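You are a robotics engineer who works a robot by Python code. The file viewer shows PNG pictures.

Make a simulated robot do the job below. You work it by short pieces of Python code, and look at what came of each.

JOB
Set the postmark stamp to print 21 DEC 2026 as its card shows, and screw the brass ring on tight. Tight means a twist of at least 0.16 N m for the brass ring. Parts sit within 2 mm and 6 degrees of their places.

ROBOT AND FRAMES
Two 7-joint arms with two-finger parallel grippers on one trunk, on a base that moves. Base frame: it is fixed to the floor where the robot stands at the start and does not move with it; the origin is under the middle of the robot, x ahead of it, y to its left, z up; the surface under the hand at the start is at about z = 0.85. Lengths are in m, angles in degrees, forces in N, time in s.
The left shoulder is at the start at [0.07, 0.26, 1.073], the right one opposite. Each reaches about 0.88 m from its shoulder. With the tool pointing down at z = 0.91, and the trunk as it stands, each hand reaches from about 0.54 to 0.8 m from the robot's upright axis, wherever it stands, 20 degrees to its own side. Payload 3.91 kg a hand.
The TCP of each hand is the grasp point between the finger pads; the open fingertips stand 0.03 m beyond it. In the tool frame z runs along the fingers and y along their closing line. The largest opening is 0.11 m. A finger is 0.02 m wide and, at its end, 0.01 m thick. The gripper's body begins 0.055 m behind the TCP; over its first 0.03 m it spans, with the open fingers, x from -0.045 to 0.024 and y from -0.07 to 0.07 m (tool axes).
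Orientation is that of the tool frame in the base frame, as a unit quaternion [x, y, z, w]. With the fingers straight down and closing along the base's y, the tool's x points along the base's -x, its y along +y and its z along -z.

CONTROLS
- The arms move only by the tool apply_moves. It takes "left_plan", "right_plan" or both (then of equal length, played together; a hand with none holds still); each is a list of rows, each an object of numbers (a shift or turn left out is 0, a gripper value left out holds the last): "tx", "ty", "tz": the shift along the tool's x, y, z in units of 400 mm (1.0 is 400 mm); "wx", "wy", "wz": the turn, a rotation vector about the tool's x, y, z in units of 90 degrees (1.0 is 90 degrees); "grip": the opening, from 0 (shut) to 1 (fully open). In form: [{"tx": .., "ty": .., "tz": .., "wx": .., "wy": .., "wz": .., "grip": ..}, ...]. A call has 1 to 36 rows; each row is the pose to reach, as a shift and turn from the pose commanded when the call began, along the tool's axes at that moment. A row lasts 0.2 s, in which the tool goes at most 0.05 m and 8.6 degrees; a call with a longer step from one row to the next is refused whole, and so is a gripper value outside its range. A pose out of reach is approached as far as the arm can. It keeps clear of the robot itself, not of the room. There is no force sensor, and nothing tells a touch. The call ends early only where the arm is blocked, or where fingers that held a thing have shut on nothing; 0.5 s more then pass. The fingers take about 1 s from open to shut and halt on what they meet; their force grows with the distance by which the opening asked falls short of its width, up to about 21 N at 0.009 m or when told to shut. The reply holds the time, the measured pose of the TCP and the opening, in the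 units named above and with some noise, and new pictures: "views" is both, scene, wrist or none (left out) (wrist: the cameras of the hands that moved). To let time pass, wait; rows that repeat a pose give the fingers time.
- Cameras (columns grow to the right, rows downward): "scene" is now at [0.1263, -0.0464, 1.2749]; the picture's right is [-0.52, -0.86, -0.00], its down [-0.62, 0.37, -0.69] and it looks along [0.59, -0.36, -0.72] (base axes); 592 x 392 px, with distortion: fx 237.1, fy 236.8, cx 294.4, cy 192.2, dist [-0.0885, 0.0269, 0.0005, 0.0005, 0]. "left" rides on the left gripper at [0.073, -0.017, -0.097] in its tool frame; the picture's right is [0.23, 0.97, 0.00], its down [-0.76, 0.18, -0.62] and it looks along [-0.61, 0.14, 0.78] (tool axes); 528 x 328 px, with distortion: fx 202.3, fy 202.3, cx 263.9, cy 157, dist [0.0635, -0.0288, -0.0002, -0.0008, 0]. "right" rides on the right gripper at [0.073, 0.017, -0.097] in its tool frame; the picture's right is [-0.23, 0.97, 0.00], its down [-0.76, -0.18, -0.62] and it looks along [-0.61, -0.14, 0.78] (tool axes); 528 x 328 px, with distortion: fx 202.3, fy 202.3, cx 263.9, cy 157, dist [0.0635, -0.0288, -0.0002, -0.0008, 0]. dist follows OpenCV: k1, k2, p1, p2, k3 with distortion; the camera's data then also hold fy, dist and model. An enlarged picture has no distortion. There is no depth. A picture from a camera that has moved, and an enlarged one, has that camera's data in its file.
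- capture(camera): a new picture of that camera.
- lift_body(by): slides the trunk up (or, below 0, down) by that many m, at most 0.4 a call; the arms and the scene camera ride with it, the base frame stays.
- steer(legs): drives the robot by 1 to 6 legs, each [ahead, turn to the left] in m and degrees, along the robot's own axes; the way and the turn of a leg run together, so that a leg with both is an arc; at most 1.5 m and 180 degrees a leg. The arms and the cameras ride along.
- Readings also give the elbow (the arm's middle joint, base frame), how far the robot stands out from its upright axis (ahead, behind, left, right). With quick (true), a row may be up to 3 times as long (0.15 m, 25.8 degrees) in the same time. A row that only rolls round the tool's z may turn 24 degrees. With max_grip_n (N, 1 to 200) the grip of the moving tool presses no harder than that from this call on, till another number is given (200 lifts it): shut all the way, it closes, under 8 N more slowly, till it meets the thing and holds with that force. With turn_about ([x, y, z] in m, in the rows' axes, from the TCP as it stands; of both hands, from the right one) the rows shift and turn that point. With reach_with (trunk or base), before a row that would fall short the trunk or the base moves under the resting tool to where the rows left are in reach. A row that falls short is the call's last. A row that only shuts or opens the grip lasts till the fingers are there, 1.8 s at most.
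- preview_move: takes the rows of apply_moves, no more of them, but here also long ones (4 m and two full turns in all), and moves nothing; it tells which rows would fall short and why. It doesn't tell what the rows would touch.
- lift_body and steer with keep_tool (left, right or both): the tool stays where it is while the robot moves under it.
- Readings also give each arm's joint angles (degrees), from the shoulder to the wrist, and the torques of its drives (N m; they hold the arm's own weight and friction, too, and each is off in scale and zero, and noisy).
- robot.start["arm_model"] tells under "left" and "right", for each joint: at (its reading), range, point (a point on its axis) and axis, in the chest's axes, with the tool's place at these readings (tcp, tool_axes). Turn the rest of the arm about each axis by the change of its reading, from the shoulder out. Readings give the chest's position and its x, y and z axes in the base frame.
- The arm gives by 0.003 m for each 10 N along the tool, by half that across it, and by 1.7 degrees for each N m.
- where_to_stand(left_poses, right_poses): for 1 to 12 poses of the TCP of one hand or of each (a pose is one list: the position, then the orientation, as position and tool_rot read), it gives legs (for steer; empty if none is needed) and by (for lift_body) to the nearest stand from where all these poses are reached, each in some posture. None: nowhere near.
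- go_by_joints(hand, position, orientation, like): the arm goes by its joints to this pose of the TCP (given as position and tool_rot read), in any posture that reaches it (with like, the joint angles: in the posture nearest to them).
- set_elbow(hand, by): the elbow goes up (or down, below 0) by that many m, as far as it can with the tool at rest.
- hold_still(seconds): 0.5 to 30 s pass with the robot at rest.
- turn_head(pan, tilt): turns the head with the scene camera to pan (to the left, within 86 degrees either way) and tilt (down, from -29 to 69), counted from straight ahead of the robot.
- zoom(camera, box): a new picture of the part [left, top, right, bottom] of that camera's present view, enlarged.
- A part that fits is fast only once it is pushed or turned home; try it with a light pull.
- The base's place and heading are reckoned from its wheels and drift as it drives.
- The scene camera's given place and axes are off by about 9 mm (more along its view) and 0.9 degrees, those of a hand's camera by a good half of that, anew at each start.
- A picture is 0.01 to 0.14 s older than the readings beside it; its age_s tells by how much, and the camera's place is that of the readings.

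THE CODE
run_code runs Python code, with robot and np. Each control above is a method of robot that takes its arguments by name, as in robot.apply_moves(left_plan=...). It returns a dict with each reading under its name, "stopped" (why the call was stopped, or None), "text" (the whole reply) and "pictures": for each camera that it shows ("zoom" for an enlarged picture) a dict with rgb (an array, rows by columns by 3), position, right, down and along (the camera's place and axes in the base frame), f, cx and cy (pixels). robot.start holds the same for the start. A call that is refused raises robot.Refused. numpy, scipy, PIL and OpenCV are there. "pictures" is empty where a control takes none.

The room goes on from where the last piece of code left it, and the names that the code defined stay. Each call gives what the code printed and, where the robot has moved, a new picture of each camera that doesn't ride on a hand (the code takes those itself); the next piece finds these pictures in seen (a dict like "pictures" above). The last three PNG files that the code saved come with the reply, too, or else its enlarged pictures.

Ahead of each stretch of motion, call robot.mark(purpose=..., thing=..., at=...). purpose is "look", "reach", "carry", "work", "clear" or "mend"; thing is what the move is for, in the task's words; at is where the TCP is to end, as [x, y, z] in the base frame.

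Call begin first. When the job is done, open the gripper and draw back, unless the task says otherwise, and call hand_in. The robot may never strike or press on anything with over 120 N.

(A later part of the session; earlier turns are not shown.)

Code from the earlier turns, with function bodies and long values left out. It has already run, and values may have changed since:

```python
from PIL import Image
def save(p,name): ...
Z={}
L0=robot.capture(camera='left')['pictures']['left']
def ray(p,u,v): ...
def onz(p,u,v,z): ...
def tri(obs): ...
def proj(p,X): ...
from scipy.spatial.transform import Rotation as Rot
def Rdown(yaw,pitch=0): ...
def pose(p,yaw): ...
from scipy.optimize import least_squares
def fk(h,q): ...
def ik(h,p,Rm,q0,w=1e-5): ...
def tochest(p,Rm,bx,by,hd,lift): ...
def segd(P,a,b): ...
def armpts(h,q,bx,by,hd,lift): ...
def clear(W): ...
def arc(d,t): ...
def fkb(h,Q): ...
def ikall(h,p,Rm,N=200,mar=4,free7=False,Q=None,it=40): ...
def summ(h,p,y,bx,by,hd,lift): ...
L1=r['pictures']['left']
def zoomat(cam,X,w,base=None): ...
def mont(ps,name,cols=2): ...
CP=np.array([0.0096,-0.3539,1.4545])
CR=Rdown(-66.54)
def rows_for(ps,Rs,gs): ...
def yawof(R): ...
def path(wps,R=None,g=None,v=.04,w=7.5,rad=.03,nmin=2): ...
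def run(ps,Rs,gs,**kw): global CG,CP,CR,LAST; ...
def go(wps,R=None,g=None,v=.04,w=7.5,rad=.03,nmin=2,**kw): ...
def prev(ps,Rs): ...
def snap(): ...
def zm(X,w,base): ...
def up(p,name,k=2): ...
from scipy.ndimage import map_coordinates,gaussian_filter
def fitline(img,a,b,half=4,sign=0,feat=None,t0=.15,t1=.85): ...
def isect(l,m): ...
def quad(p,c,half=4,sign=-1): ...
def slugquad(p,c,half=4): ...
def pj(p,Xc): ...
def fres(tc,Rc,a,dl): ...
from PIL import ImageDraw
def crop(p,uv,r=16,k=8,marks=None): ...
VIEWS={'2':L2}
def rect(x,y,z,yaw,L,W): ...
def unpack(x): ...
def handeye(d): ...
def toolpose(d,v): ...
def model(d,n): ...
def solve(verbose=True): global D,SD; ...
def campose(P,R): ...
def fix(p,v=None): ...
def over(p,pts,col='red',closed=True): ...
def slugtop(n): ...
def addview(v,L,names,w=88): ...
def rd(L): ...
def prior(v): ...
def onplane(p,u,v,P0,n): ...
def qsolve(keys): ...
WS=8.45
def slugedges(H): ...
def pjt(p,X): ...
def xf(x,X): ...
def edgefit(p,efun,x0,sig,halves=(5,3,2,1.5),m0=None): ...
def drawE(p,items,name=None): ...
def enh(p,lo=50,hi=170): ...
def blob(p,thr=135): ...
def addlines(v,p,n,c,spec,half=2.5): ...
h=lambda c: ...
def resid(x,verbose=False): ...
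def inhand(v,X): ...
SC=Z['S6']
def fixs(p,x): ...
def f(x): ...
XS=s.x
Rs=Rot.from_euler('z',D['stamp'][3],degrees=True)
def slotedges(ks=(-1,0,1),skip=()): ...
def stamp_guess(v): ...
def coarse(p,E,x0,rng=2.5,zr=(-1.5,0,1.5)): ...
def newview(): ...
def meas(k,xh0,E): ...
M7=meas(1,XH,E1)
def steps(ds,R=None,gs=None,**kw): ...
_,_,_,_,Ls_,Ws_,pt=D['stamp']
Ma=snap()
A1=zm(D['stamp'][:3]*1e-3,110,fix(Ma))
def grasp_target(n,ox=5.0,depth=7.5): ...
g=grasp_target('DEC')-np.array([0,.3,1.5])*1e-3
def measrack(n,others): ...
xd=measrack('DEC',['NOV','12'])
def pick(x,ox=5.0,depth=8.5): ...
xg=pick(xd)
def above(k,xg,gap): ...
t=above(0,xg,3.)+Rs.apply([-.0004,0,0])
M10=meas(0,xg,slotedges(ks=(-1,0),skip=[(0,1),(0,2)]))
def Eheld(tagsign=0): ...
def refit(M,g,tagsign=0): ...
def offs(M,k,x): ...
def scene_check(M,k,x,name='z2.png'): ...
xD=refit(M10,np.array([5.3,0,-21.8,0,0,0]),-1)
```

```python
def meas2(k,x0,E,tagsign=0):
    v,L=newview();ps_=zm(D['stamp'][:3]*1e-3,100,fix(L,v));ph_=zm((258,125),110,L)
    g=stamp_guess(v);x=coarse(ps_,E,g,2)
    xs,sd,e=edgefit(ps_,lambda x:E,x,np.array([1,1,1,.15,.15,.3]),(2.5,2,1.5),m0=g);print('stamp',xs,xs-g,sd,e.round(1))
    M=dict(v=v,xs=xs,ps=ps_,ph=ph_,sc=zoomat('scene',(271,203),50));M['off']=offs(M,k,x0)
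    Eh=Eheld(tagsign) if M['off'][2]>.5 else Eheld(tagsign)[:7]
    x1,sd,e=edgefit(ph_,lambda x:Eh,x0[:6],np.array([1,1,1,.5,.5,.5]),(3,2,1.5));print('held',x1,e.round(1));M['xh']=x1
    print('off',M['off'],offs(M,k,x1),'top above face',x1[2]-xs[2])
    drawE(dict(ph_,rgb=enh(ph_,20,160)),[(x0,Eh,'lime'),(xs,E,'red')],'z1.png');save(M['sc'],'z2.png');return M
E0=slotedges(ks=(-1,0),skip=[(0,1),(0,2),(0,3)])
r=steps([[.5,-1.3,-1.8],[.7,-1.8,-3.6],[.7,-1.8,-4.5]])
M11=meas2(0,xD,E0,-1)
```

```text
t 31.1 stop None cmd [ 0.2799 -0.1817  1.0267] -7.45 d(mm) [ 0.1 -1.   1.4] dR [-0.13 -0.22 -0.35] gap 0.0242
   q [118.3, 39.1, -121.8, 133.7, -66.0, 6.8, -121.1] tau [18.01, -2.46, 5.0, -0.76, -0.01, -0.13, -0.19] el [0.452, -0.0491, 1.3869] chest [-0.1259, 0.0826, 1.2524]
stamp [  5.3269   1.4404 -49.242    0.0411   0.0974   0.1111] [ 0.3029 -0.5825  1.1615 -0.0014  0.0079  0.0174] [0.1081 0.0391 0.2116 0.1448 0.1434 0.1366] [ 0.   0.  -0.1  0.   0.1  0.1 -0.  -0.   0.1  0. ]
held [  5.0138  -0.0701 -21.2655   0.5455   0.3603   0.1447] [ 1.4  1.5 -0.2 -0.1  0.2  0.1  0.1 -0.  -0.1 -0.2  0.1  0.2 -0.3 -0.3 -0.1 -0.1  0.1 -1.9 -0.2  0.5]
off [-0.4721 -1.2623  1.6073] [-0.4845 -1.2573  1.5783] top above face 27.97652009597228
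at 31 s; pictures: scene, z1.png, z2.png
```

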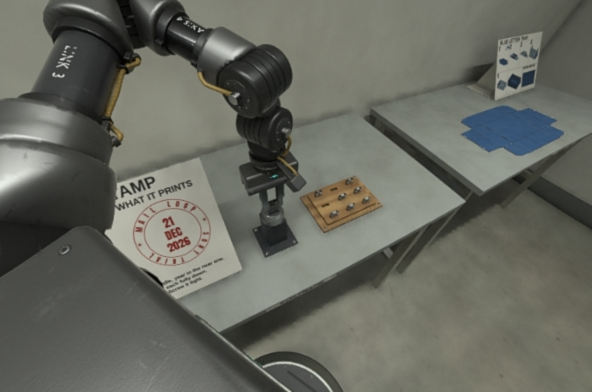

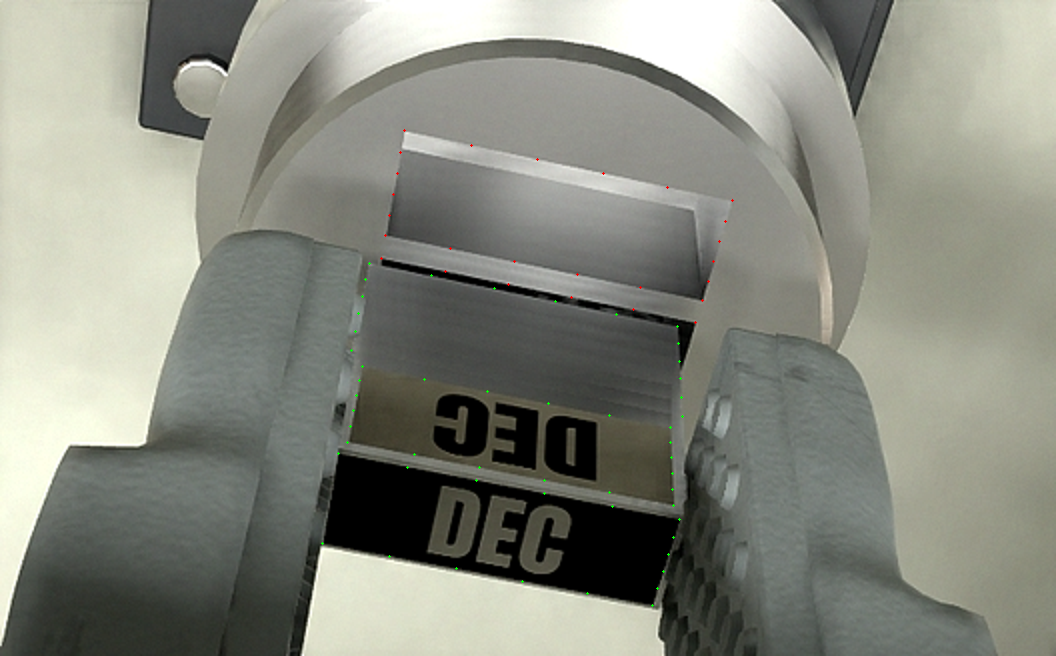

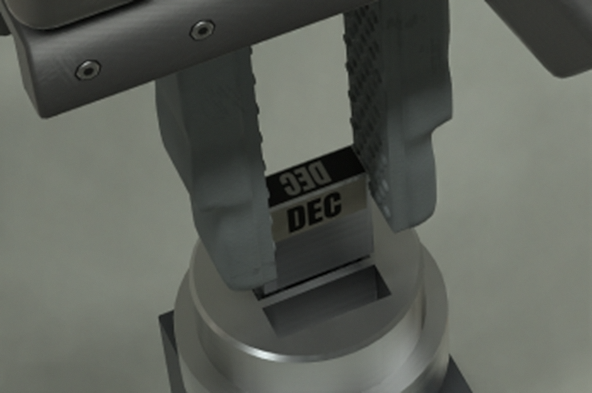

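```python
r=steps([[.4,.7,0],[.4,.75,-.4],[.4,.75,-1.7],[.4,.75,-3.5]])
M12=meas2(0,xD,E0,-1)
```

```text
t 32.3 stop None cmd [ 0.2803 -0.181   1.0232] -7.45 d(mm) [0.4 0.2 1.1] dR [-0.13 -0.22 -0.35] gap 0.0242
   q [117.7, 39.1, -121.9, 133.7, -65.9, 6.2, -121.2] tau [17.6, -2.98, 5.32, -1.41, 0.12, -0.17, -0.13] el [0.4513, -0.0498, 1.3829] chest [-0.1259, 0.0829, 1.2524]
stamp [  5.3211   0.5908 -46.4011   0.064    0.1445   0.1297] [ 0.02   -0.3549 -0.2905  0.0024  0.0438  0.0341] [0.107  0.0384 0.205  0.1446 0.1434 0.1379] [ 0.1  0.1 -0.1 -0.  -0.  -0.  -0.  -0.1 -0.2 -0.2]
held [  5.0858  -0.0488 -21.398    0.6372  -0.0263   0.239 ] [ 1.3  1.4 -0.3 -0.2  0.   0.  -0.  -0.3  0.1  0.1  0.   0.2  0.2  0.3]
off [-0.459  -0.4152 -1.2344] [-0.2211 -0.3471 -1.3955] top above face 25.00305818404941
at 32 s; pictures: scene, z1.png, z2.png
```

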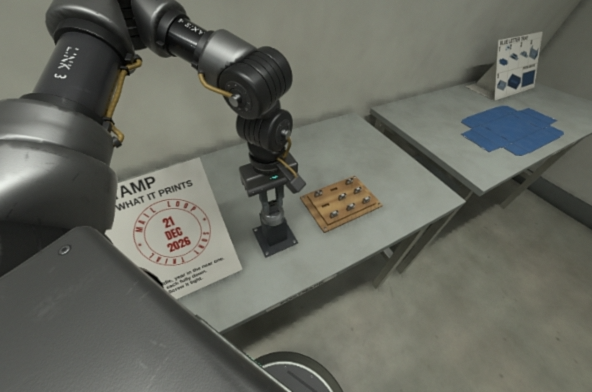

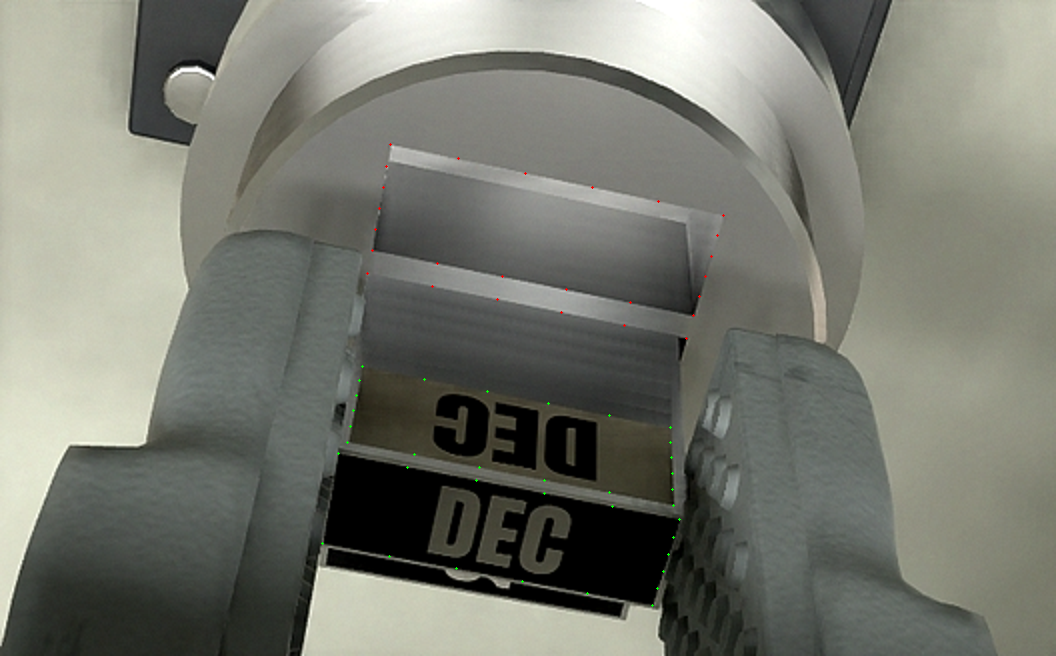

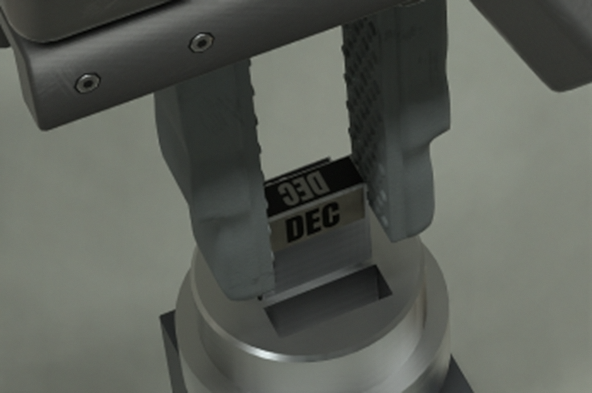

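```python
robot.mark(purpose='work',thing='month slug DEC',at=list(CP+[0,0,-.0145]))
r=steps([[.2,.4,-2],[.3,.5,-6],[.3,.5,-10],[.3,.5,-13],[.3,.5,-14.8]])
M13=meas2(0,xD,E0,0)
```

```text
t 33.7 stop None cmd [ 0.2807 -0.1806  1.0084] -7.45 d(mm) [-0.6 -0.1  3.1] dR [-0.25 -0.33 -0.23] gap 0.0242
   q [116.5, 38.7, -123.4, 133.4, -64.8, 3.9, -121.5] tau [16.48, -3.57, 4.69, -0.44, 0.15, -0.04, -0.07] el [0.4527, -0.0511, 1.3769] chest [-0.1261, 0.0838, 1.2529]
stamp [  5.7932   0.5272 -33.2053   0.1867   0.1776   0.1354] [ 0.9352 -0.3438  0.1253  0.0054 -0.0717  0.1377] [0.1424 0.052  0.2356 0.1445 0.1485 0.1651] [-1.5 -1.4  0.5 -0.1 -0.2 -0.4  1.4 -0.1 -0.1  0.1]
held [  5.1366  -0.0349 -21.4862   0.5983   0.2459   0.2618] [ 0.1  0.  -0.1 -0.1  0.  -0.  -0.  -0.1  0.   0.  -0.   0.1  0.   0.2]
off [ -0.8893  -0.3961 -14.4311] [ -0.7257  -0.3327 -14.6805] top above face 11.719138458762096
at 34 s; pictures: scene, z1.png, z2.png
```

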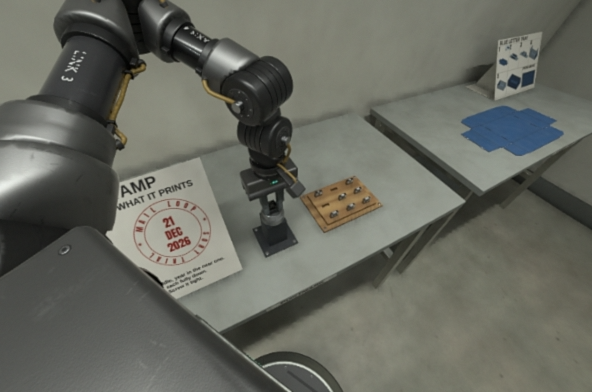

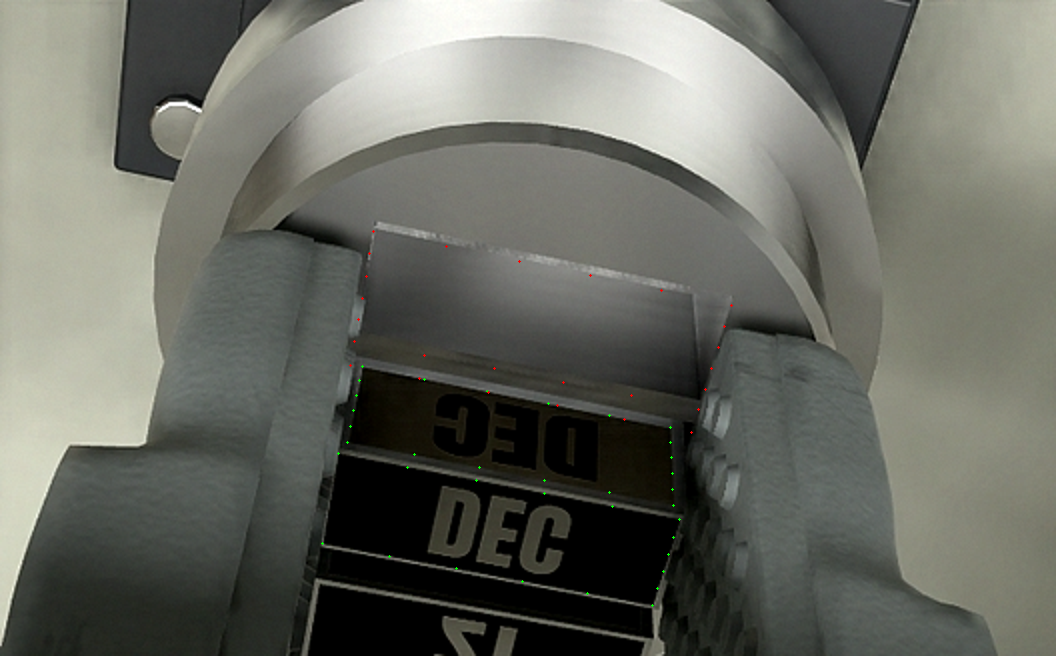

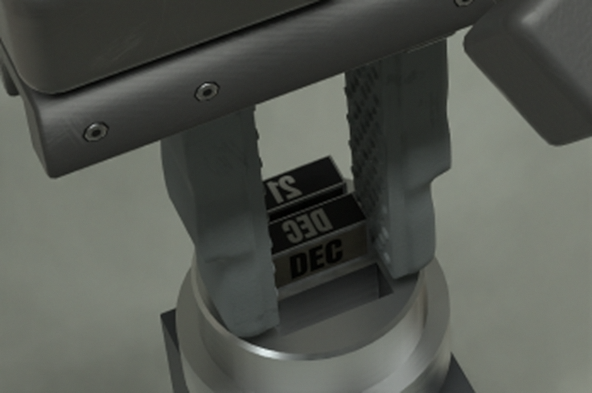

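```python
robot.mark(purpose='clear',thing='month slug DEC',at=list(CP+[0,0,.028]))
r=steps([[0,0,1.5],[0,0,10],[0,0,28]],gs=[.042]*3)
def checktops(ks,name):
    v,L=newview();p=zm(D['stamp'][:3]*1e-3+[0,0,.01],100,fix(L,v));g0=stamp_guess(v);it=[]
    K=np.array([[-3.85,-12,0],[-3.85,12,0],[3.93,12,0],[3.93,-12,0]]);E=[(K[i],K[(i+1)%4],-1) for i in range(4)]
    for k in ks:
        g=np.r_[xf(g0,[k*11,0,12]),g0[3:]];x=coarse(p,E,g,2,(0,));x,sd,e=edgefit(p,lambda x:E,x,np.array([3,3,3,.3,.3,1]),(4,3,2,1.5),m0=g)
        print(k,x,(x-g).round(2),sd[:3].round(2),np.abs(e).max().round(2));it.append((x,E,'red'))
    drawE(p,it,name);return v,p,it
A2=checktops([0,1],'z2.png')
robot.mark(purpose='reach',thing='year slug 2026',at=list(grasp_target('2026')))
g=grasp_target('2026')-np.array([0,.3,1.5])*1e-3
r=go([[.266,-.25,1.04],g+[0,0,.075],g+[0,0,.014]],Rdown(-7.45),v=.04,rad=.04)
xd=measrack('2026',['FEB','2027'])
```

```text
t 34.7 stop None cmd [ 0.2807 -0.1806  1.0364] -7.45 d(mm) [-1.4 -0.9  3.1] dR [ 0.01  0.11 -0.  ] gap 0.0422
   q [120.0, 39.5, -121.7, 133.7, -66.1, 8.7, -121.3] tau [17.57, -3.17, 5.41, -1.37, -0.14, -0.01, -0.18] el [0.4515, -0.0443, 1.389] chest [-0.126, 0.0837, 1.2527]
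0 [  5.6253   0.4374 -46.4658   0.0251   0.0007   0.0948] [ 0.08 -0.67  1.63  0.02  0.03 -0.03] [0.15 0.03 0.25] 0.04
1 [ 16.8593   0.6652 -46.3594  -0.0411  -0.2029   0.3256] [ 0.32 -0.47  1.73 -0.05 -0.17  0.2 ] [0.18 0.03 0.26] 0.28
t 37.4 stop None cmd [ 0.2168 -0.474   0.9207] -7.45 d(mm) [-0.  -0.7  1.5] dR [ 0.01  0.11 -0.  ] gap 0.0422
   q [96.1, -3.8, -131.0, 52.6, -58.5, 29.0, -148.6] tau [27.27, 1.37, 3.41, -3.16, 0.05, -0.11, -0.01] el [0.2477, -0.2432, 1.2719] chest [-0.1247, 0.0823, 1.2513]
2026 [  4.5358  -0.2242 -37.3836  -0.0072  -0.0251   0.1607] [-0.4  -0.15 -0.5   0.01 -0.01  0.12] 0.2
FEB [ 49.5441  -0.0902 -37.2382  -0.0414  -0.0277   0.1684] [-0.38 -0.11 -0.36 -0.02 -0.01  0.13] 0.26
2027 [  4.4968  59.9348 -37.632   -0.0386  -0.0182   0.1912] [-0.36  0.06 -0.72 -0.02 -0.    0.15] 0.3
at 37 s; pictures: scene, z2.png, z1.png
```

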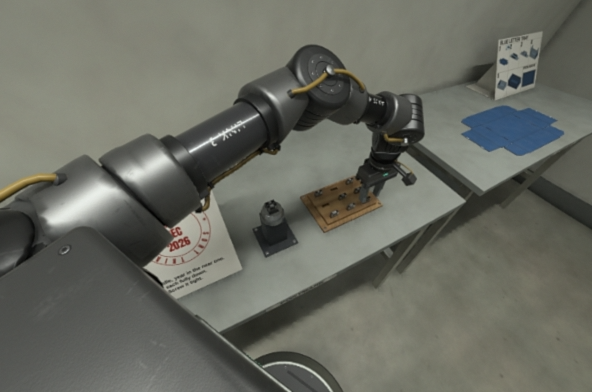

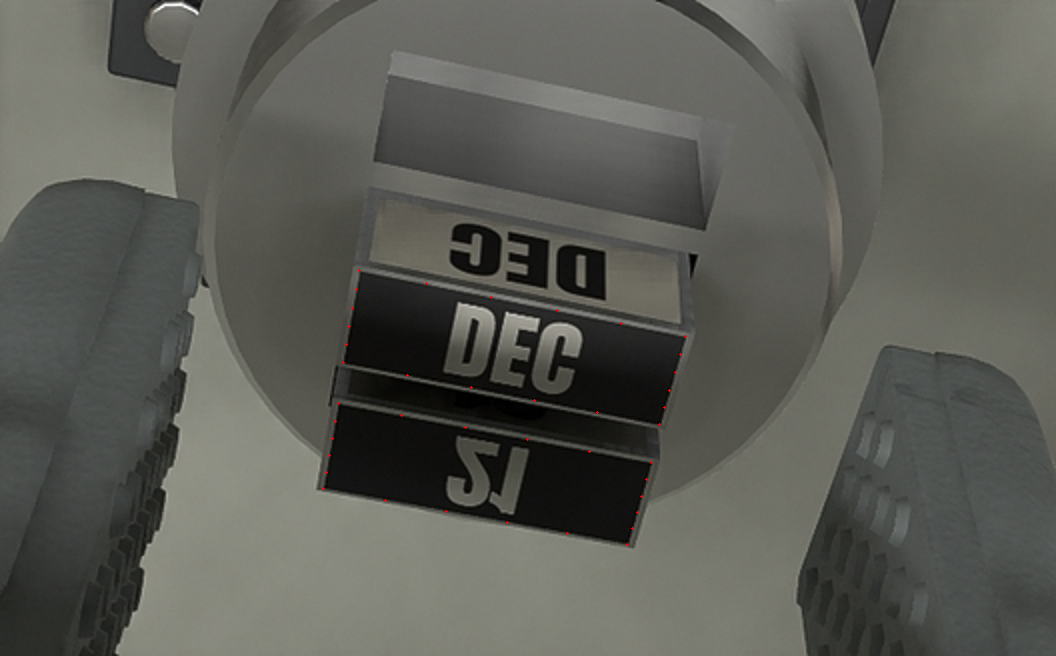

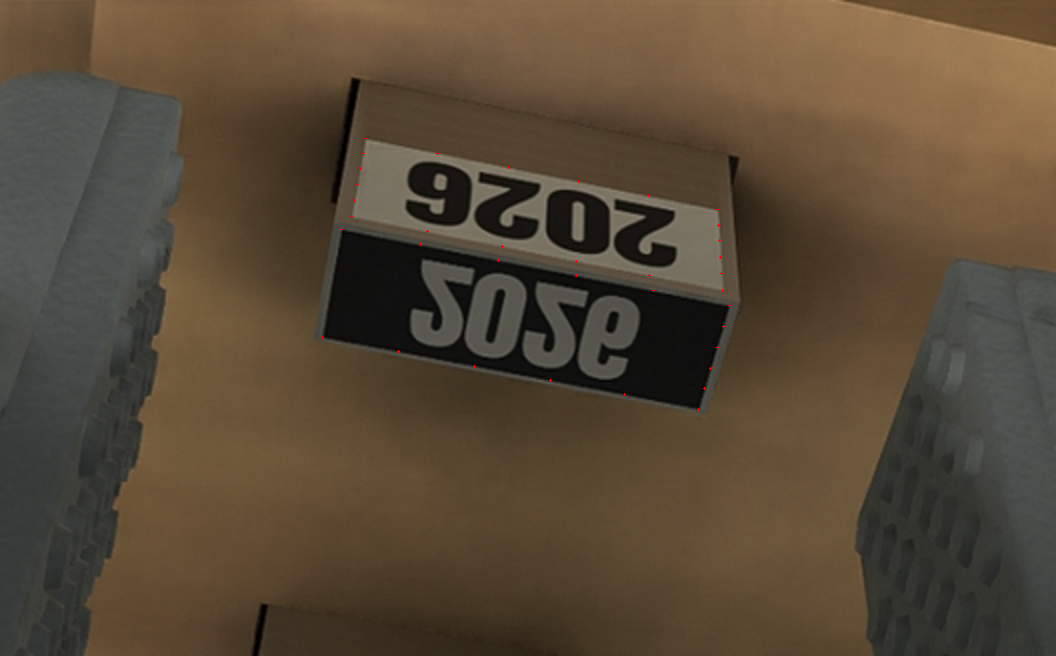

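```python
xg=pick(xd)
assert 3.5<xg[0]<6.8 and abs(xg[2]+21.5)<2.2 and np.abs(xg[3:]).max()<2
t=np.array([.2805,-.1811,1.0285])+Rs.apply([-11+5.0-np.clip(xg[0],4.5,5.5),0,0])*1e-3
robot.mark(purpose='carry',thing='year slug 2026',at=list(t+[0,0,-.02]))
r=go([CP+[0,0,.08],[.255,-.28,1.055],t+[0,0,.028],t],Rdown(-7.4),v=.04,rad=.03)
Em=slotedges(ks=(-1,),skip=[(-1,2)])
v,L=newview();M14=dict(v=v,ph=zm((258,125),110,L),ps=zm(D['stamp'][:3]*1e-3,120,fix(L,v)),sc=zoomat('scene',(271,203),50),xs=stamp_guess(v))
xY=refit(M14,np.array([5.,0,-21.5,0,0,0]),0);print(offs(M14,-1,xY))
drawE(dict(M14['ph'],rgb=enh(M14['ph'],20,160)),[(xY,Eheld(),'lime'),(M14['xs'],Em,'red')],'z1.png');save(M14['sc'],'z2.png')
```

```text
t 38.7 stop None cmd [ 0.2164 -0.4741  0.9048] -7.29 d(mm) [-0.1 -1.4  0.4] dR [0.01 0.11 0.29] gap 0.0244
   q [94.2, -4.5, -131.7, 50.7, -57.6, 28.8, -148.4] tau [27.78, 0.16, 3.1, -2.97, 0.07, 0.0, -0.11] el [0.242, -0.2428, 1.2582] chest [-0.1245, 0.0824, 1.2513]
held [  5.3643   0.012  -20.4766  -0.1985   0.043   -0.4509] [-0.1 -0.   0.1  1.6  0.1  0.1  0.  -0.   0.1  0.  -0.2 -0.1 -0.1  0. ]
t 41.8 stop None cmd [ 0.2692 -0.1796  1.0285] -7.4 d(mm) [ 1.4 -0.3  1.1] dR [0.01 0.11 0.4 ] gap 0.0244
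   q [117.8, 38.2, -120.4, 134.7, -66.3, 7.0, -118.4] tau [18.65, -2.49, 5.2, -0.69, 0.01, -0.08, -0.09] el [0.4507, -0.0527, 1.3829] chest [-0.1269, 0.0833, 1.2527]
held [  5.3532   0.0163 -20.5447   0.1716   0.0721  -0.2179] [0.1194 0.0342 0.1736 0.1427 0.1115 0.1531] [ 0.1  0.1 -0.1 -0.2  0.1  0.  -0.2 -0.3  0.1  0.  -0.  -0.   0.   0.  -0.1 -0.1 -1.4 -1.5  0.3  0.1]
[ 0.603  -0.2105  4.3592]
at 42 s; pictures: scene, z3.png, z1.png, z2.png
```

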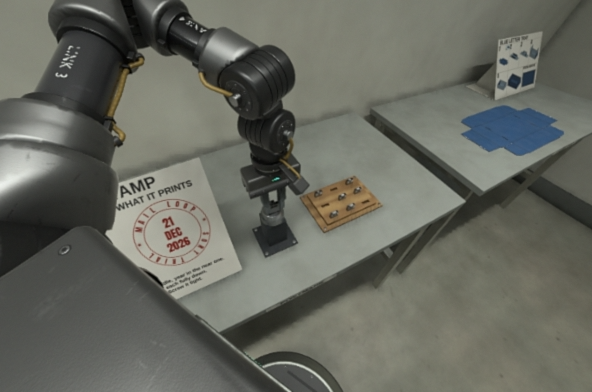

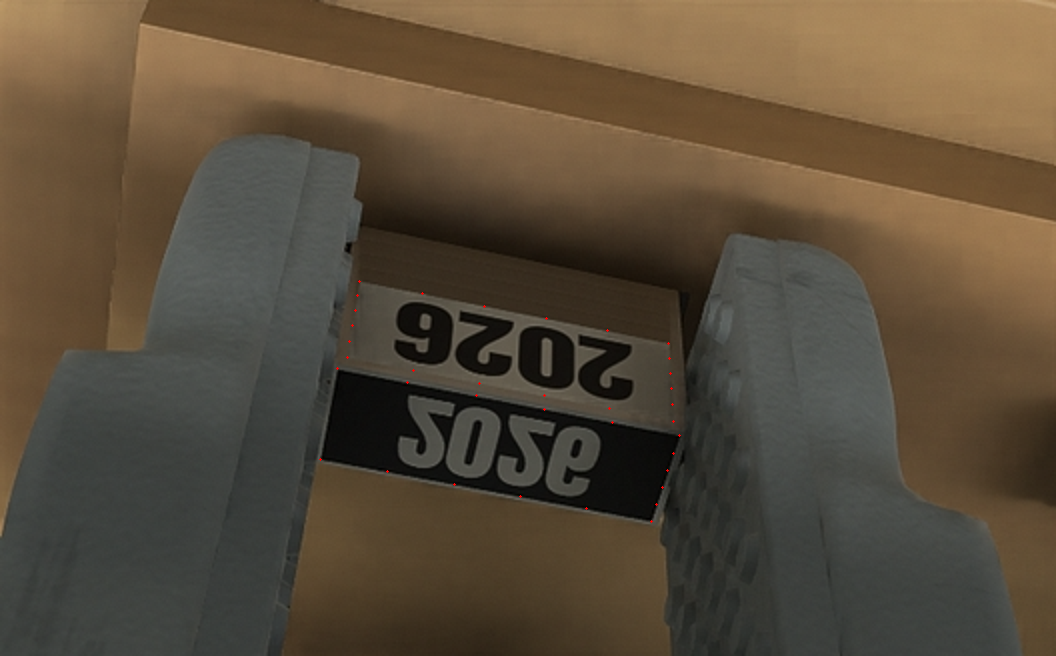

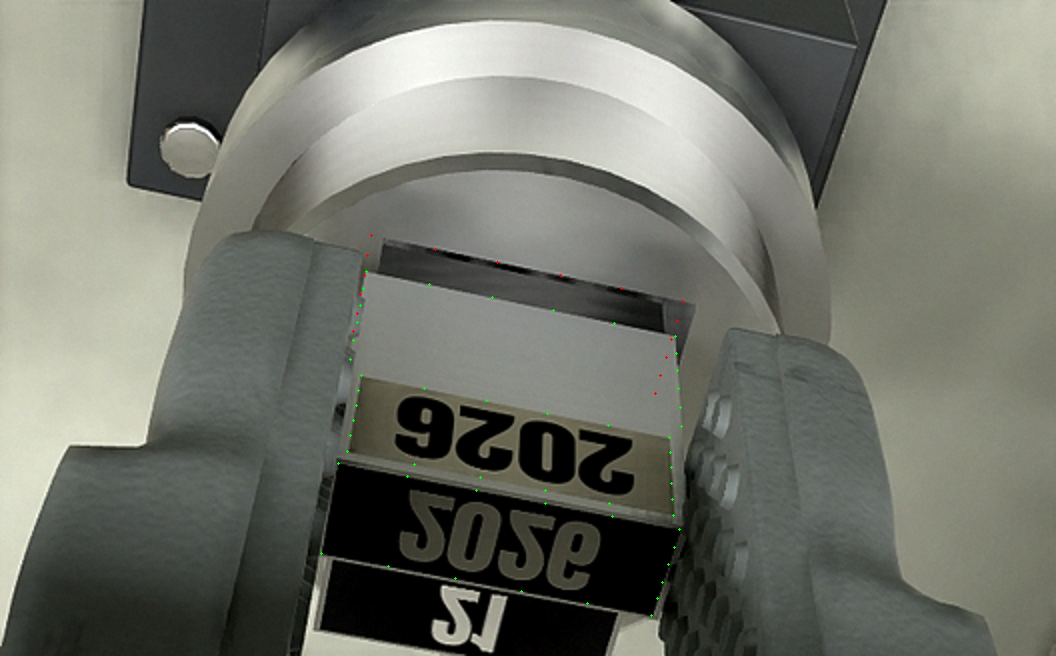

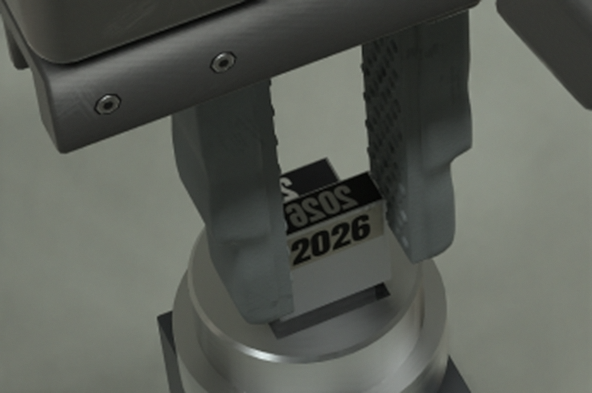

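```python
def circ(r,z,a): a=np.radians(a);return np.c_[r*np.cos(a),r*np.sin(a),np.full(len(a),z)]
def cedge(p,x,r,z,a,half,sg=0,img=None):
    if img is None: img=gaussian_filter(p['rgb'].astype(float).mean(2),.7)
    uv=pjt(p,xf(x,circ(r,z,a)));t=pjt(p,xf(x,circ(r,z,a+.5)))-uv;t/=np.linalg.norm(t,axis=1)[:,None];n=np.c_[t[:,1],-t[:,0]]
    n*=np.sign(((pjt(p,xf(x,circ(r+.5,z,a)))-uv)*n).sum(1))[:,None]
    o=np.arange(-half,half+.01,.125);V=0
    for s in (-1.5,0,1.5):
        P=uv[:,None]+s*t[:,None]+o[None,:,None]*n[:,None];V=V+map_coordinates(img,[P[...,1],P[...,0]],order=3,mode='nearest')
    G=np.gradient(V,axis=1);G=np.abs(G) if sg==0 else G*sg
    return uv+o[G.argmax(1)][:,None]*n,n
def backp(p,x,uv,z):
    tc,Rc=handeye(D);uv=np.atleast_2d(uv);d=np.c_[(uv-[p['cx'],p['cy']])/p['f'],np.ones(len(uv))];Rr=Rot.from_rotvec(np.radians(x[3:6]))
    d=Rr.inv().apply(Rdown(0).apply(Rc.apply(d)));o=Rr.inv().apply(Rdown(0).apply(tc)*1e3-x[:3]);return o+d*((z-o[2])/d[:,2])[:,None]
p=M11['ph'];x=M11['xs']
print('inner',np.linalg.norm(backp(p,x,h([(540,57),(380,93),(740,135),(806,260)]),0)[:,:2],axis=1))
r0=np.linalg.norm(backp(p,x,h([(540,57)]),0)[0,:2])
uv,n=cedge(p,x,r0,0,np.arange(130,231,5.),2);rr=np.linalg.norm(backp(p,x,uv,0)[:,:2],axis=1);print(rr.round(2));R0_=np.median(rr)
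for z in (-.8,-1,-1.2,-1.5): print('outer',z,np.linalg.norm(backp(p,x,h([(540,38)]),z)[:,:2],axis=1),np.linalg.norm(backp(M7['ps'],M7['xs'],h([(166,270),(878,250)]),z)[:,:2],axis=1))
for z in (-14,-16,-18,-20): print('base',z,np.linalg.norm(backp(M14['ph'],M14['xs']+[0,.7,0,0,0,0],h([(500,76),(500,19),(830,300)]),z)[:,:2],axis=1))
def fit_near(M,g,sig=(1,1,1,.15,.15,.2)):
    p=M['ph'];c=rect(-11,0,0,0,Ls_,Ws_);img=gaussian_filter(p['rgb'].astype(float).mean(2),.7);x=g.copy()
    a=np.arange(125,236,5.)
    E=[(c[0],c[1],-1),(c[1],c[1]+[2.2,0,0],-1),(c[0]+[2.2,0,0],c[0],-1)]
    x=coarse(p,E*2+[(u,v,0) for u,v in zip(circ(R0_,0,a[:-2:2]),circ(R0_,0,a[2::2]))],g,1.6,(-1,0,1))
    for hh in (2.5,2,1.5):
        uv,n=cedge(p,x,R0_,0,a,hh,-1);pts=[];X=[];N=[]
        for (u,v,sg),ts in zip(E,([.1,.3,.5,.7,.9],[.3,.5,.7],[.3,.5,.7])):
            q=pjt(p,xf(x,np.array([u,v])));l=fitline(img,q[0],q[1],hh,sg);d=(q[1]-q[0])/np.linalg.norm(q[1]-q[0])
            for t in ts: pts.append(l[0]*(1-t)+l[1]*t);X.append(u*(1-t)+v*t);N.append([-d[1],d[0]])
        X=np.vstack([circ(R0_,0,a),X]);pts=np.vstack([uv,pts]);N=np.vstack([n,N])
        f=lambda y:np.r_[((pjt(p,xf(y,X))-pts)*N).sum(1)/.4,(y-g)/sig]
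        s=least_squares(f,x,loss='soft_l1');x=s.x
    print('stamp',x,(x-g).round(2),np.sqrt(np.diag(np.linalg.inv(s.jac.T@s.jac))).round(2),(s.fun[:-6]*.4).round(1));return x
M14['xs']=fit_near(M14,stamp_guess(M14['v']));print(offs(M14,-1,xY),xY[3:]-M14['xs'][3:])
scene_check(M14,-1,xY)
```

```text
inner [23.7972 23.5811 24.0472 23.2145]
[23.8  23.8  23.76 23.78 23.82 23.78 23.78 23.82 23.78 23.78 23.82 23.78 23.76 23.78 23.76 23.78 23.82 23.8  23.8  23.82 23.78]
outer -0.8 [24.9251] [24.5906 24.9375]
outer -1 [24.8459] [24.6153 24.9502]
outer -1.2 [24.7668] [24.6403 24.9632]
outer -1.5 [24.648] [24.6784 24.9831]
base -14 [25.6646 30.4987 29.7708]
base -16 [24.8369 29.7328 29.8987]
base -18 [24.0094 28.9672 30.0686]
base -20 [23.1822 28.2017 30.28  ]
stamp [ 14.9956   1.2058 -50.0217  -0.069   -0.0221  -0.2174] [-0.73  0.96  1.27 -0.02  0.03  0.09] [0.12 0.04 0.25 0.14 0.15 0.14] [ 0.1 -1.5 -1.5 -1.5 -1.5  1.5  0.3  0.3 -0.1  0.1  0.1 -0.1  0.3  0.  -0.2 -0.1  0.  -0.2  0.3  0.4  0.1 -0.1 -1.5  0.  -0.  -0.1 -0.1 -0.2 -0.1
 -0.2 -0.3 -0.1 -0.  -0. ]
[ 1.3336 -1.1508  3.0795] [ 0.2406  0.0941 -0.0006]
at 42 s; pictures: z2.png
```

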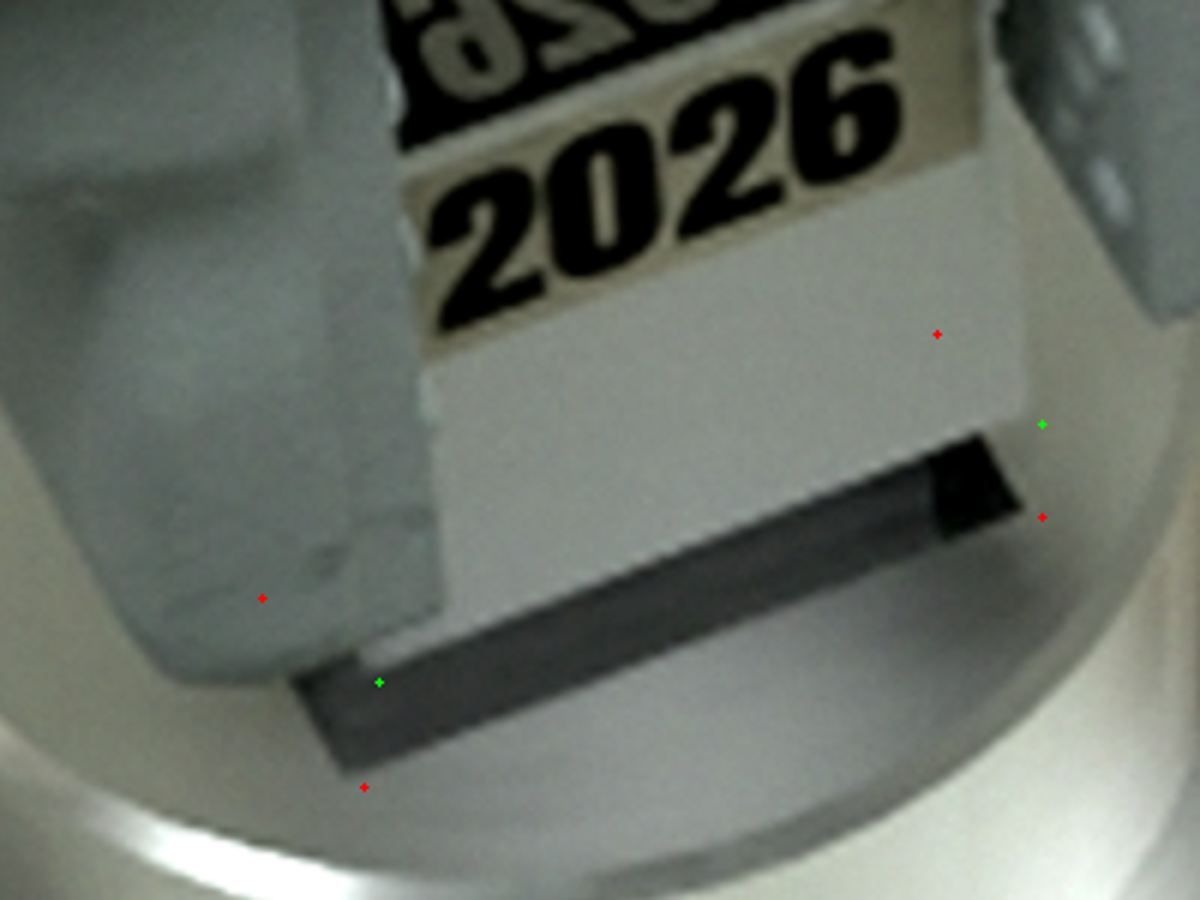

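```python
r=steps([[-.9,.8,-.3],[-1.05,.9,-1.],[-1.05,.9,-2.6],[-1.05,.9,-5]])
def meas3():
    v,L=newview();M=dict(v=v,ph=zm((258,125),110,L),sc=zoomat('scene',(271,203),50));M['xs']=fit_near(M,stamp_guess(v))
    E=Eheld()[:7];x1,sd,e=edgefit(M['ph'],lambda x:E,xY,np.array([1,1,1,.5,.5,.5]),(3,2,1.5));print('held',x1,e.round(1))
    print(offs(M,-1,xY),'top above face',x1[2]-M['xs'][2])
    drawE(dict(M['ph'],rgb=enh(M['ph'],20,160)),[(xY,E,'lime'),(M['xs'],Em,'red')],'z1.png');save(M['sc'],'z2.png');return M
M15=meas3()
```

```text
t 43.0 stop None cmd [ 0.2683 -0.1786  1.0235] -7.4 d(mm) [ 0.6 -0.4  2.8] dR [0.  0.  0.4] gap 0.0244
   q [117.2, 38.0, -120.4, 134.9, -66.2, 6.3, -118.0] tau [16.82, -3.62, 4.69, -0.7, 0.19, -0.02, -0.13] el [0.4492, -0.057, 1.3841] chest [-0.1267, 0.0833, 1.2527]
stamp [ 15.0315   0.1454 -47.1639  -0.1445   0.0436   1.048 ] [-1.38  0.13  0.49 -0.03 -0.01  1.34] [0.15 0.07 0.31 0.15 0.15 0.27] [-0.  -0.2  0.9  0.9 -1.6 -0.2 -0.3  0.2  0.2  0.1  0.4  0.2  0.   0.1 -0.5 -0.6 -0.6 -1.1 -1.1  1.9  1.5  1.9 -0.6 -2.1 -1.1 -0.1  0.9  1.9 -0.3
  0.2  0.7  0.  -0.  -0.1]
held [  5.2507  -0.0132 -20.3914   0.1581   0.022   -0.2133] [ 0.1  0.1 -0.1 -0.2 -0.  -0.  -0.  -0.1  0.1  0.   0.   0.1  0.1  0.2]
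[1.2928 0.1271 0.212 ] top above face 26.772533795940436
at 43 s; pictures: scene, z1.png, z2.png
```

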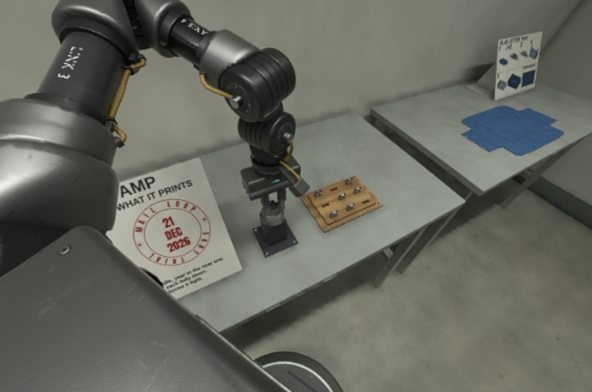

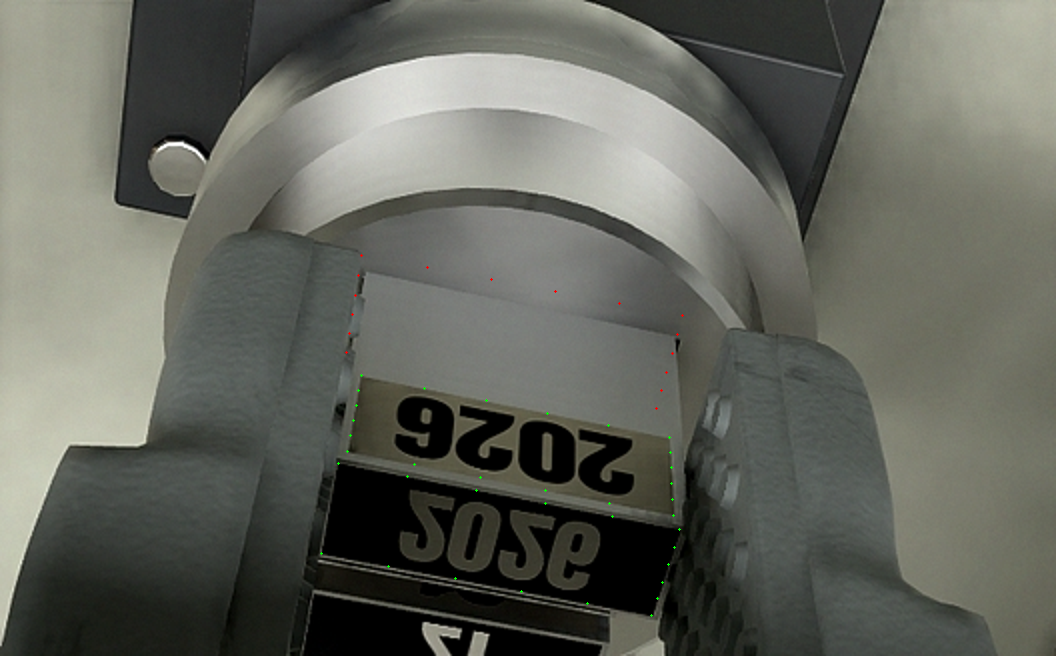

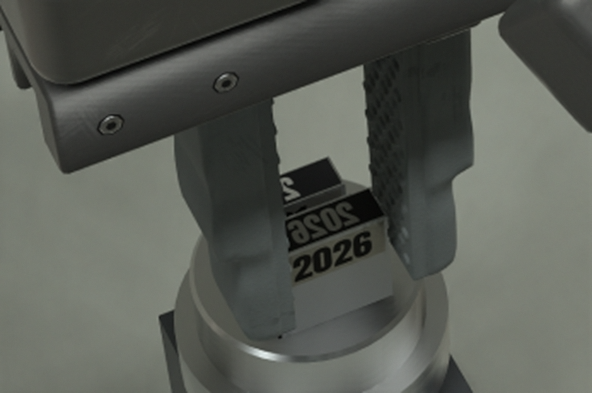

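```python
CS=[[R0_,0,np.arange(135,226,5.)],[24.8,-1,np.arange(130,231,5.)],[24.8,-16,np.arange(150,226,5.)],[29.8,-16,np.arange(95,271,5.)]]
for c in CS:
    uv,n=cedge(M14['ph'],M14['xs'],*c,2.5);rr=np.linalg.norm(backp(M14['ph'],M14['xs'],uv,c[1])[:,:2],axis=1);print(np.median(rr),rr.round(1));c[0]=np.median(rr)
def fit_circ(p,g,CS,sig=(1.5,1.5,1.5,.1,.1,.01),pre=True,halves=(3,2,1.5)):
    x=g.copy()
    if pre: x=coarse(p,[(u,v,0) for r_,z,a in CS for u,v in zip(circ(r_,z,a[:-1:2]),circ(r_,z,a[1::2]))],g,2.4,(-2,-1,0,1,2))
    for hh in halves:
        o=[cedge(p,x,*c,hh) for c in CS];pts=np.vstack([a for a,b in o]);N=np.vstack([b for a,b in o]);X=np.vstack([circ(*c) for c in CS])
        f=lambda y:np.r_[((pjt(p,xf(y,X))-pts)*N).sum(1)/.4,(y-g)/sig]
        s=least_squares(f,x,loss='cauchy',f_scale=1.5);x=s.x
    print('fit',x,(x-g).round(2),np.sqrt(np.diag(np.linalg.pinv(s.jac.T@s.jac))).round(2),np.median(np.abs(s.fun[:-6]*.4)).round(2));return x
fit_circ(M14['ph'],stamp_guess(M14['v']),CS)
M15['xs']=fit_circ(M15['ph'],stamp_guess(M15['v']),CS);print(offs(M15,-1,xY))
```

```text
23.757416755916456 [23.7 23.7 23.7 23.8 23.7 23.7 23.8 23.8 23.8 23.8 23.7 23.8 23.8 23.8 23.8 23.8 23.7 23.7 23.8]
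24.779437321786045 [24.7 24.8 24.7 24.9 24.8 24.7 24.7 24.8 24.8 24.8 24.8 24.8 24.8 24.8 24.8 24.8 24.8 24.8 24.8 24.8 24.8]
24.74580924460492 [24.7 24.8 24.7 24.7 24.7 24.7 24.8 24.7 24.7 24.8 24.7 24.8 24.8 24.8 24.8 24.8]
29.46625780074372 [30.3 30.2 29.3 29.4 29.5 29.4 29.6 30.  29.7 29.4 29.4 29.4 29.4 29.4 29.4 29.4 29.4 29.5 29.4 29.4 29.5 29.4 29.4 29.5 29.4 29.4 29.5 29.9 29.5
 29.9 29.8 30.  29.7 29.5 29.5 29.6]
fit [ 14.9162   1.1414 -49.8085  -0.0882  -0.0779  -0.308 ] [-0.81  0.9   1.49 -0.04 -0.03  0.  ] [0.08 0.02 0.19 0.07 0.07 0.01] 0.13
fit [ 16.8464   0.1239 -47.0924  -0.1177  -0.0007  -0.2913] [ 0.43  0.11  0.56 -0.01 -0.06  0.  ] [0.07 0.02 0.18 0.07 0.07 0.01] 0.13
[-0.5223 -0.0874  0.1479]
at 43 s; pictures: none, as the robot has not moved
```

```python
robot.mark(purpose='work',thing='year slug 2026',at=list(CP+[0,0,-.0155]))
r=steps([[.5,0,0],[.6,0,-1],[.6,0,-2.5]])
def meas3():
    v,L=newview();M=dict(v=v,ph=zm((258,125),110,L),sc=zoomat('scene',(271,203),50));M['xs']=fit_circ(M['ph'],stamp_guess(v),CS)
    E=Eheld()[:7];x1,sd,e=edgefit(M['ph'],lambda x:E,xY,np.array([1,1,1,.5,.5,.5]),(3,2,1.5));print('held',x1,e.round(1))
    M['top']=x1[2]-M['xs'][2];print(offs(M,-1,xY),'top above face',M['top'])
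    drawE(dict(M['ph'],rgb=enh(M['ph'],20,160)),[(xY,E,'lime'),(M['xs'],Em,'red')],'z1.png');save(M['sc'],'z2.png');return M
M16=meas3()
if M16['top']<24.8:
    d=M16['top']-12+1.9
    r=steps([[0,0,-d*u] for u in (.15,.45,.72,.9,1)]);M17=meas3()
```

```text
t 43.9 stop None cmd [ 0.2689 -0.1787  1.021 ] -7.4 d(mm) [-0.1 -0.   1.2] dR [0.01 0.11 0.4 ] gap 0.0244
   q [116.7, 38.0, -120.6, 134.8, -66.1, 5.9, -118.2] tau [17.87, -3.02, 5.04, -1.09, 0.07, 0.04, -0.16] el [0.4507, -0.0567, 1.3815] chest [-0.1267, 0.0832, 1.2526]
fit [ 16.3824   0.2242 -43.6643  -0.1297  -0.0611  -0.367 ] [-0.11  0.09  0.41 -0.04 -0.01  0.  ] [0.07 0.02 0.17 0.07 0.07 0.01] 0.13
held [  5.2401  -0.0131 -20.381    0.1302  -0.017   -0.2233] [ 0.1  0.1 -0.1 -0.2  0.   0.   0.  -0.1  0.1  0.1  0.   0.1  0.1  0.1]
[-0.0611 -0.1923 -3.2688] top above face 23.283357518343376
t 45.0 stop None cmd [ 0.2689 -0.1787  1.0078] -7.4 d(mm) [-0.9  0.2  3.3] dR [-0.12 -0.11  0.29] gap 0.0244
   q [114.9, 37.7, -121.0, 134.6, -66.0, 3.6, -118.2] tau [15.04, -3.74, 4.33, 0.44, 0.76, 0.29, -0.07] el [0.4484, -0.0627, 1.3702] chest [-0.1271, 0.0838, 1.2528]
fit [ 16.6261   0.0851 -32.5374  -0.1273   0.1512  -0.2768] [-0.53  0.14 -0.2  -0.17  0.01  0.  ] [0.08 0.02 0.16 0.1  0.07 0.01] 0.16
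held [  5.2447  -0.0092 -20.3788   0.1919  -0.0234  -0.168 ] [ 0.1  0.1 -0.1 -0.2 -0.   0.  -0.  -0.1  0.1  0.1  0.   0.1  0.1  0.1]
[ -0.2642  -0.0122 -14.437 ] top above face 12.158560514799174
at 45 s; pictures: scene, z1.png, z2.png
```

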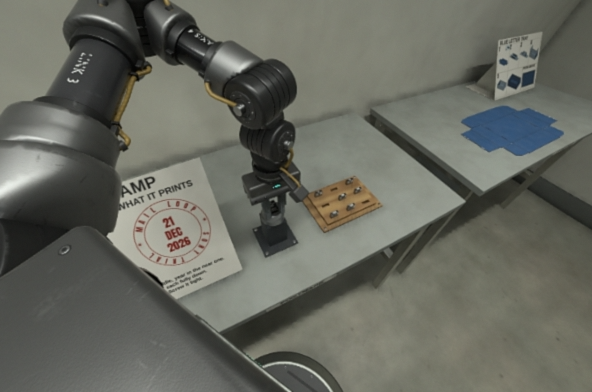

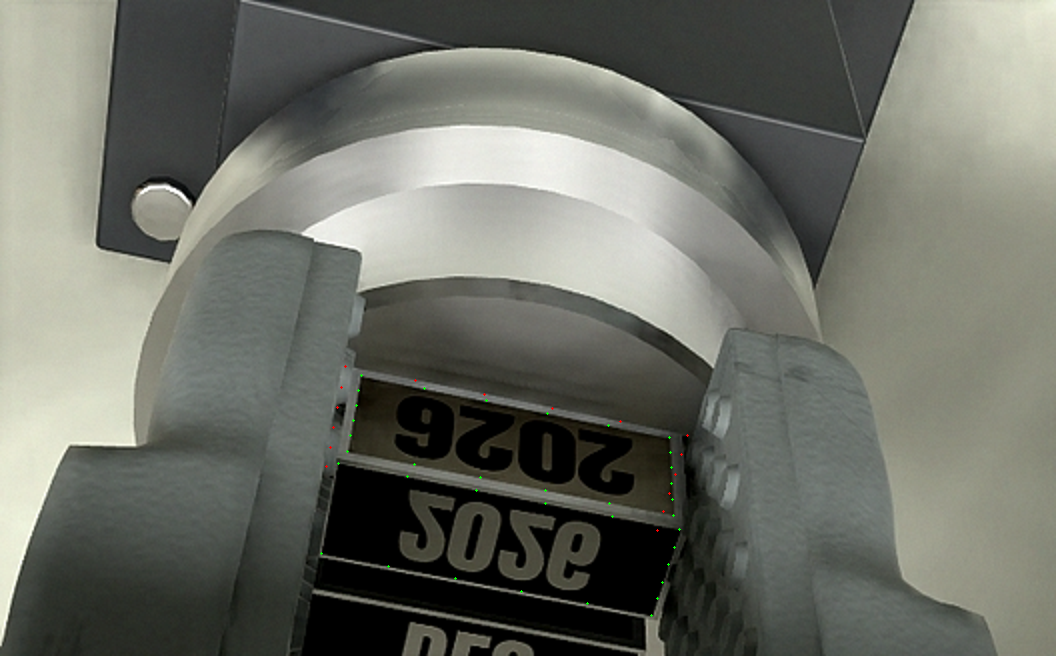

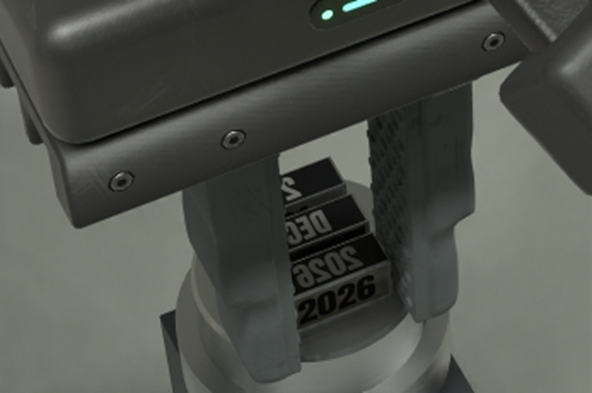

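```python
robot.mark(purpose='clear',thing='year slug 2026',at=list(CP+[0,0,.04]))
r=steps([[0,0,1.5],[0,0,12],[2,-1,28],[8,-4,42]],gs=[.042]*4)
A3=checktops([-1,0,1],'z1.png');LA=VIEWS[A3[0]];save(LA,'z2.png')
f1=lambda p:fix(dict(p,CP=np.array([0.0096,-0.3539,1.4545]),CR=Rdown(-66.54)))
f0=lambda p:fix(dict(p,CP=np.array([0.4548,-0.0503,1.2751]),CR=Rdown(0)))
print('edge L1',onz(f1(L1),300,204,.852),onz(f1(L1),510,92,.852),'L0',onz(f0(L0),20,85,.852),onz(f0(L0),300,178,.852),onz(f0(Z['ringL']),2,248,.852),onz(f0(Z['ringL']),268,327,.852))
print('ring',onz(f0(Z['ringL']),263,193,.878),onz(f1(L1),507,72,.878))
mont([Z['L1ring'],Z['ringL']],'z3.png')
```

```text
t 46.3 stop None cmd [ 0.2763 -0.1837  1.0498] -7.4 d(mm) [-0.4  0.9  0.6] dR [-0.13 -0.22 -0.17] gap 0.0421
   q [121.0, 38.9, -120.1, 133.8, -67.0, 10.6, -120.3] tau [17.51, -3.96, 5.58, -1.75, -0.1, -0.11, -0.08] el [0.4493, -0.0456, 1.4024] chest [-0.1267, 0.0833, 1.2528]
-1 [ -3.1016   4.0843 -59.2439   0.0244   0.1299  -0.0283] [-0.89 -0.14  0.38  0.01  0.03 -0.09] [0.14 0.04 0.28] 0.05
0 [  8.1613   3.9477 -59.3146   0.0376   0.1461   0.0515] [-0.63 -0.28  0.33  0.02  0.04 -0.01] [0.16 0.04 0.29] 0.07
1 [ 19.3925   4.1758 -59.2825  -0.0248   0.0266   0.3889] [-0.4  -0.07  0.38 -0.04 -0.08  0.33] [0.19 0.04 0.31] 0.19
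edge L1 [ 0.6417 -0.8777  0.852 ] [ 0.8035 -0.0083  0.852 ] L0 [ 0.6932 -0.607   0.852 ] [0.8425 0.1745 0.852 ] [ 0.7585 -0.0891  0.852 ] [0.7728 0.0166 0.852 ]
ring [ 0.6955 -0.0018  0.878 ] [ 0.6899 -0.0007  0.878 ]
at 46 s; pictures: scene, z1.png, z2.png, z3.png
```

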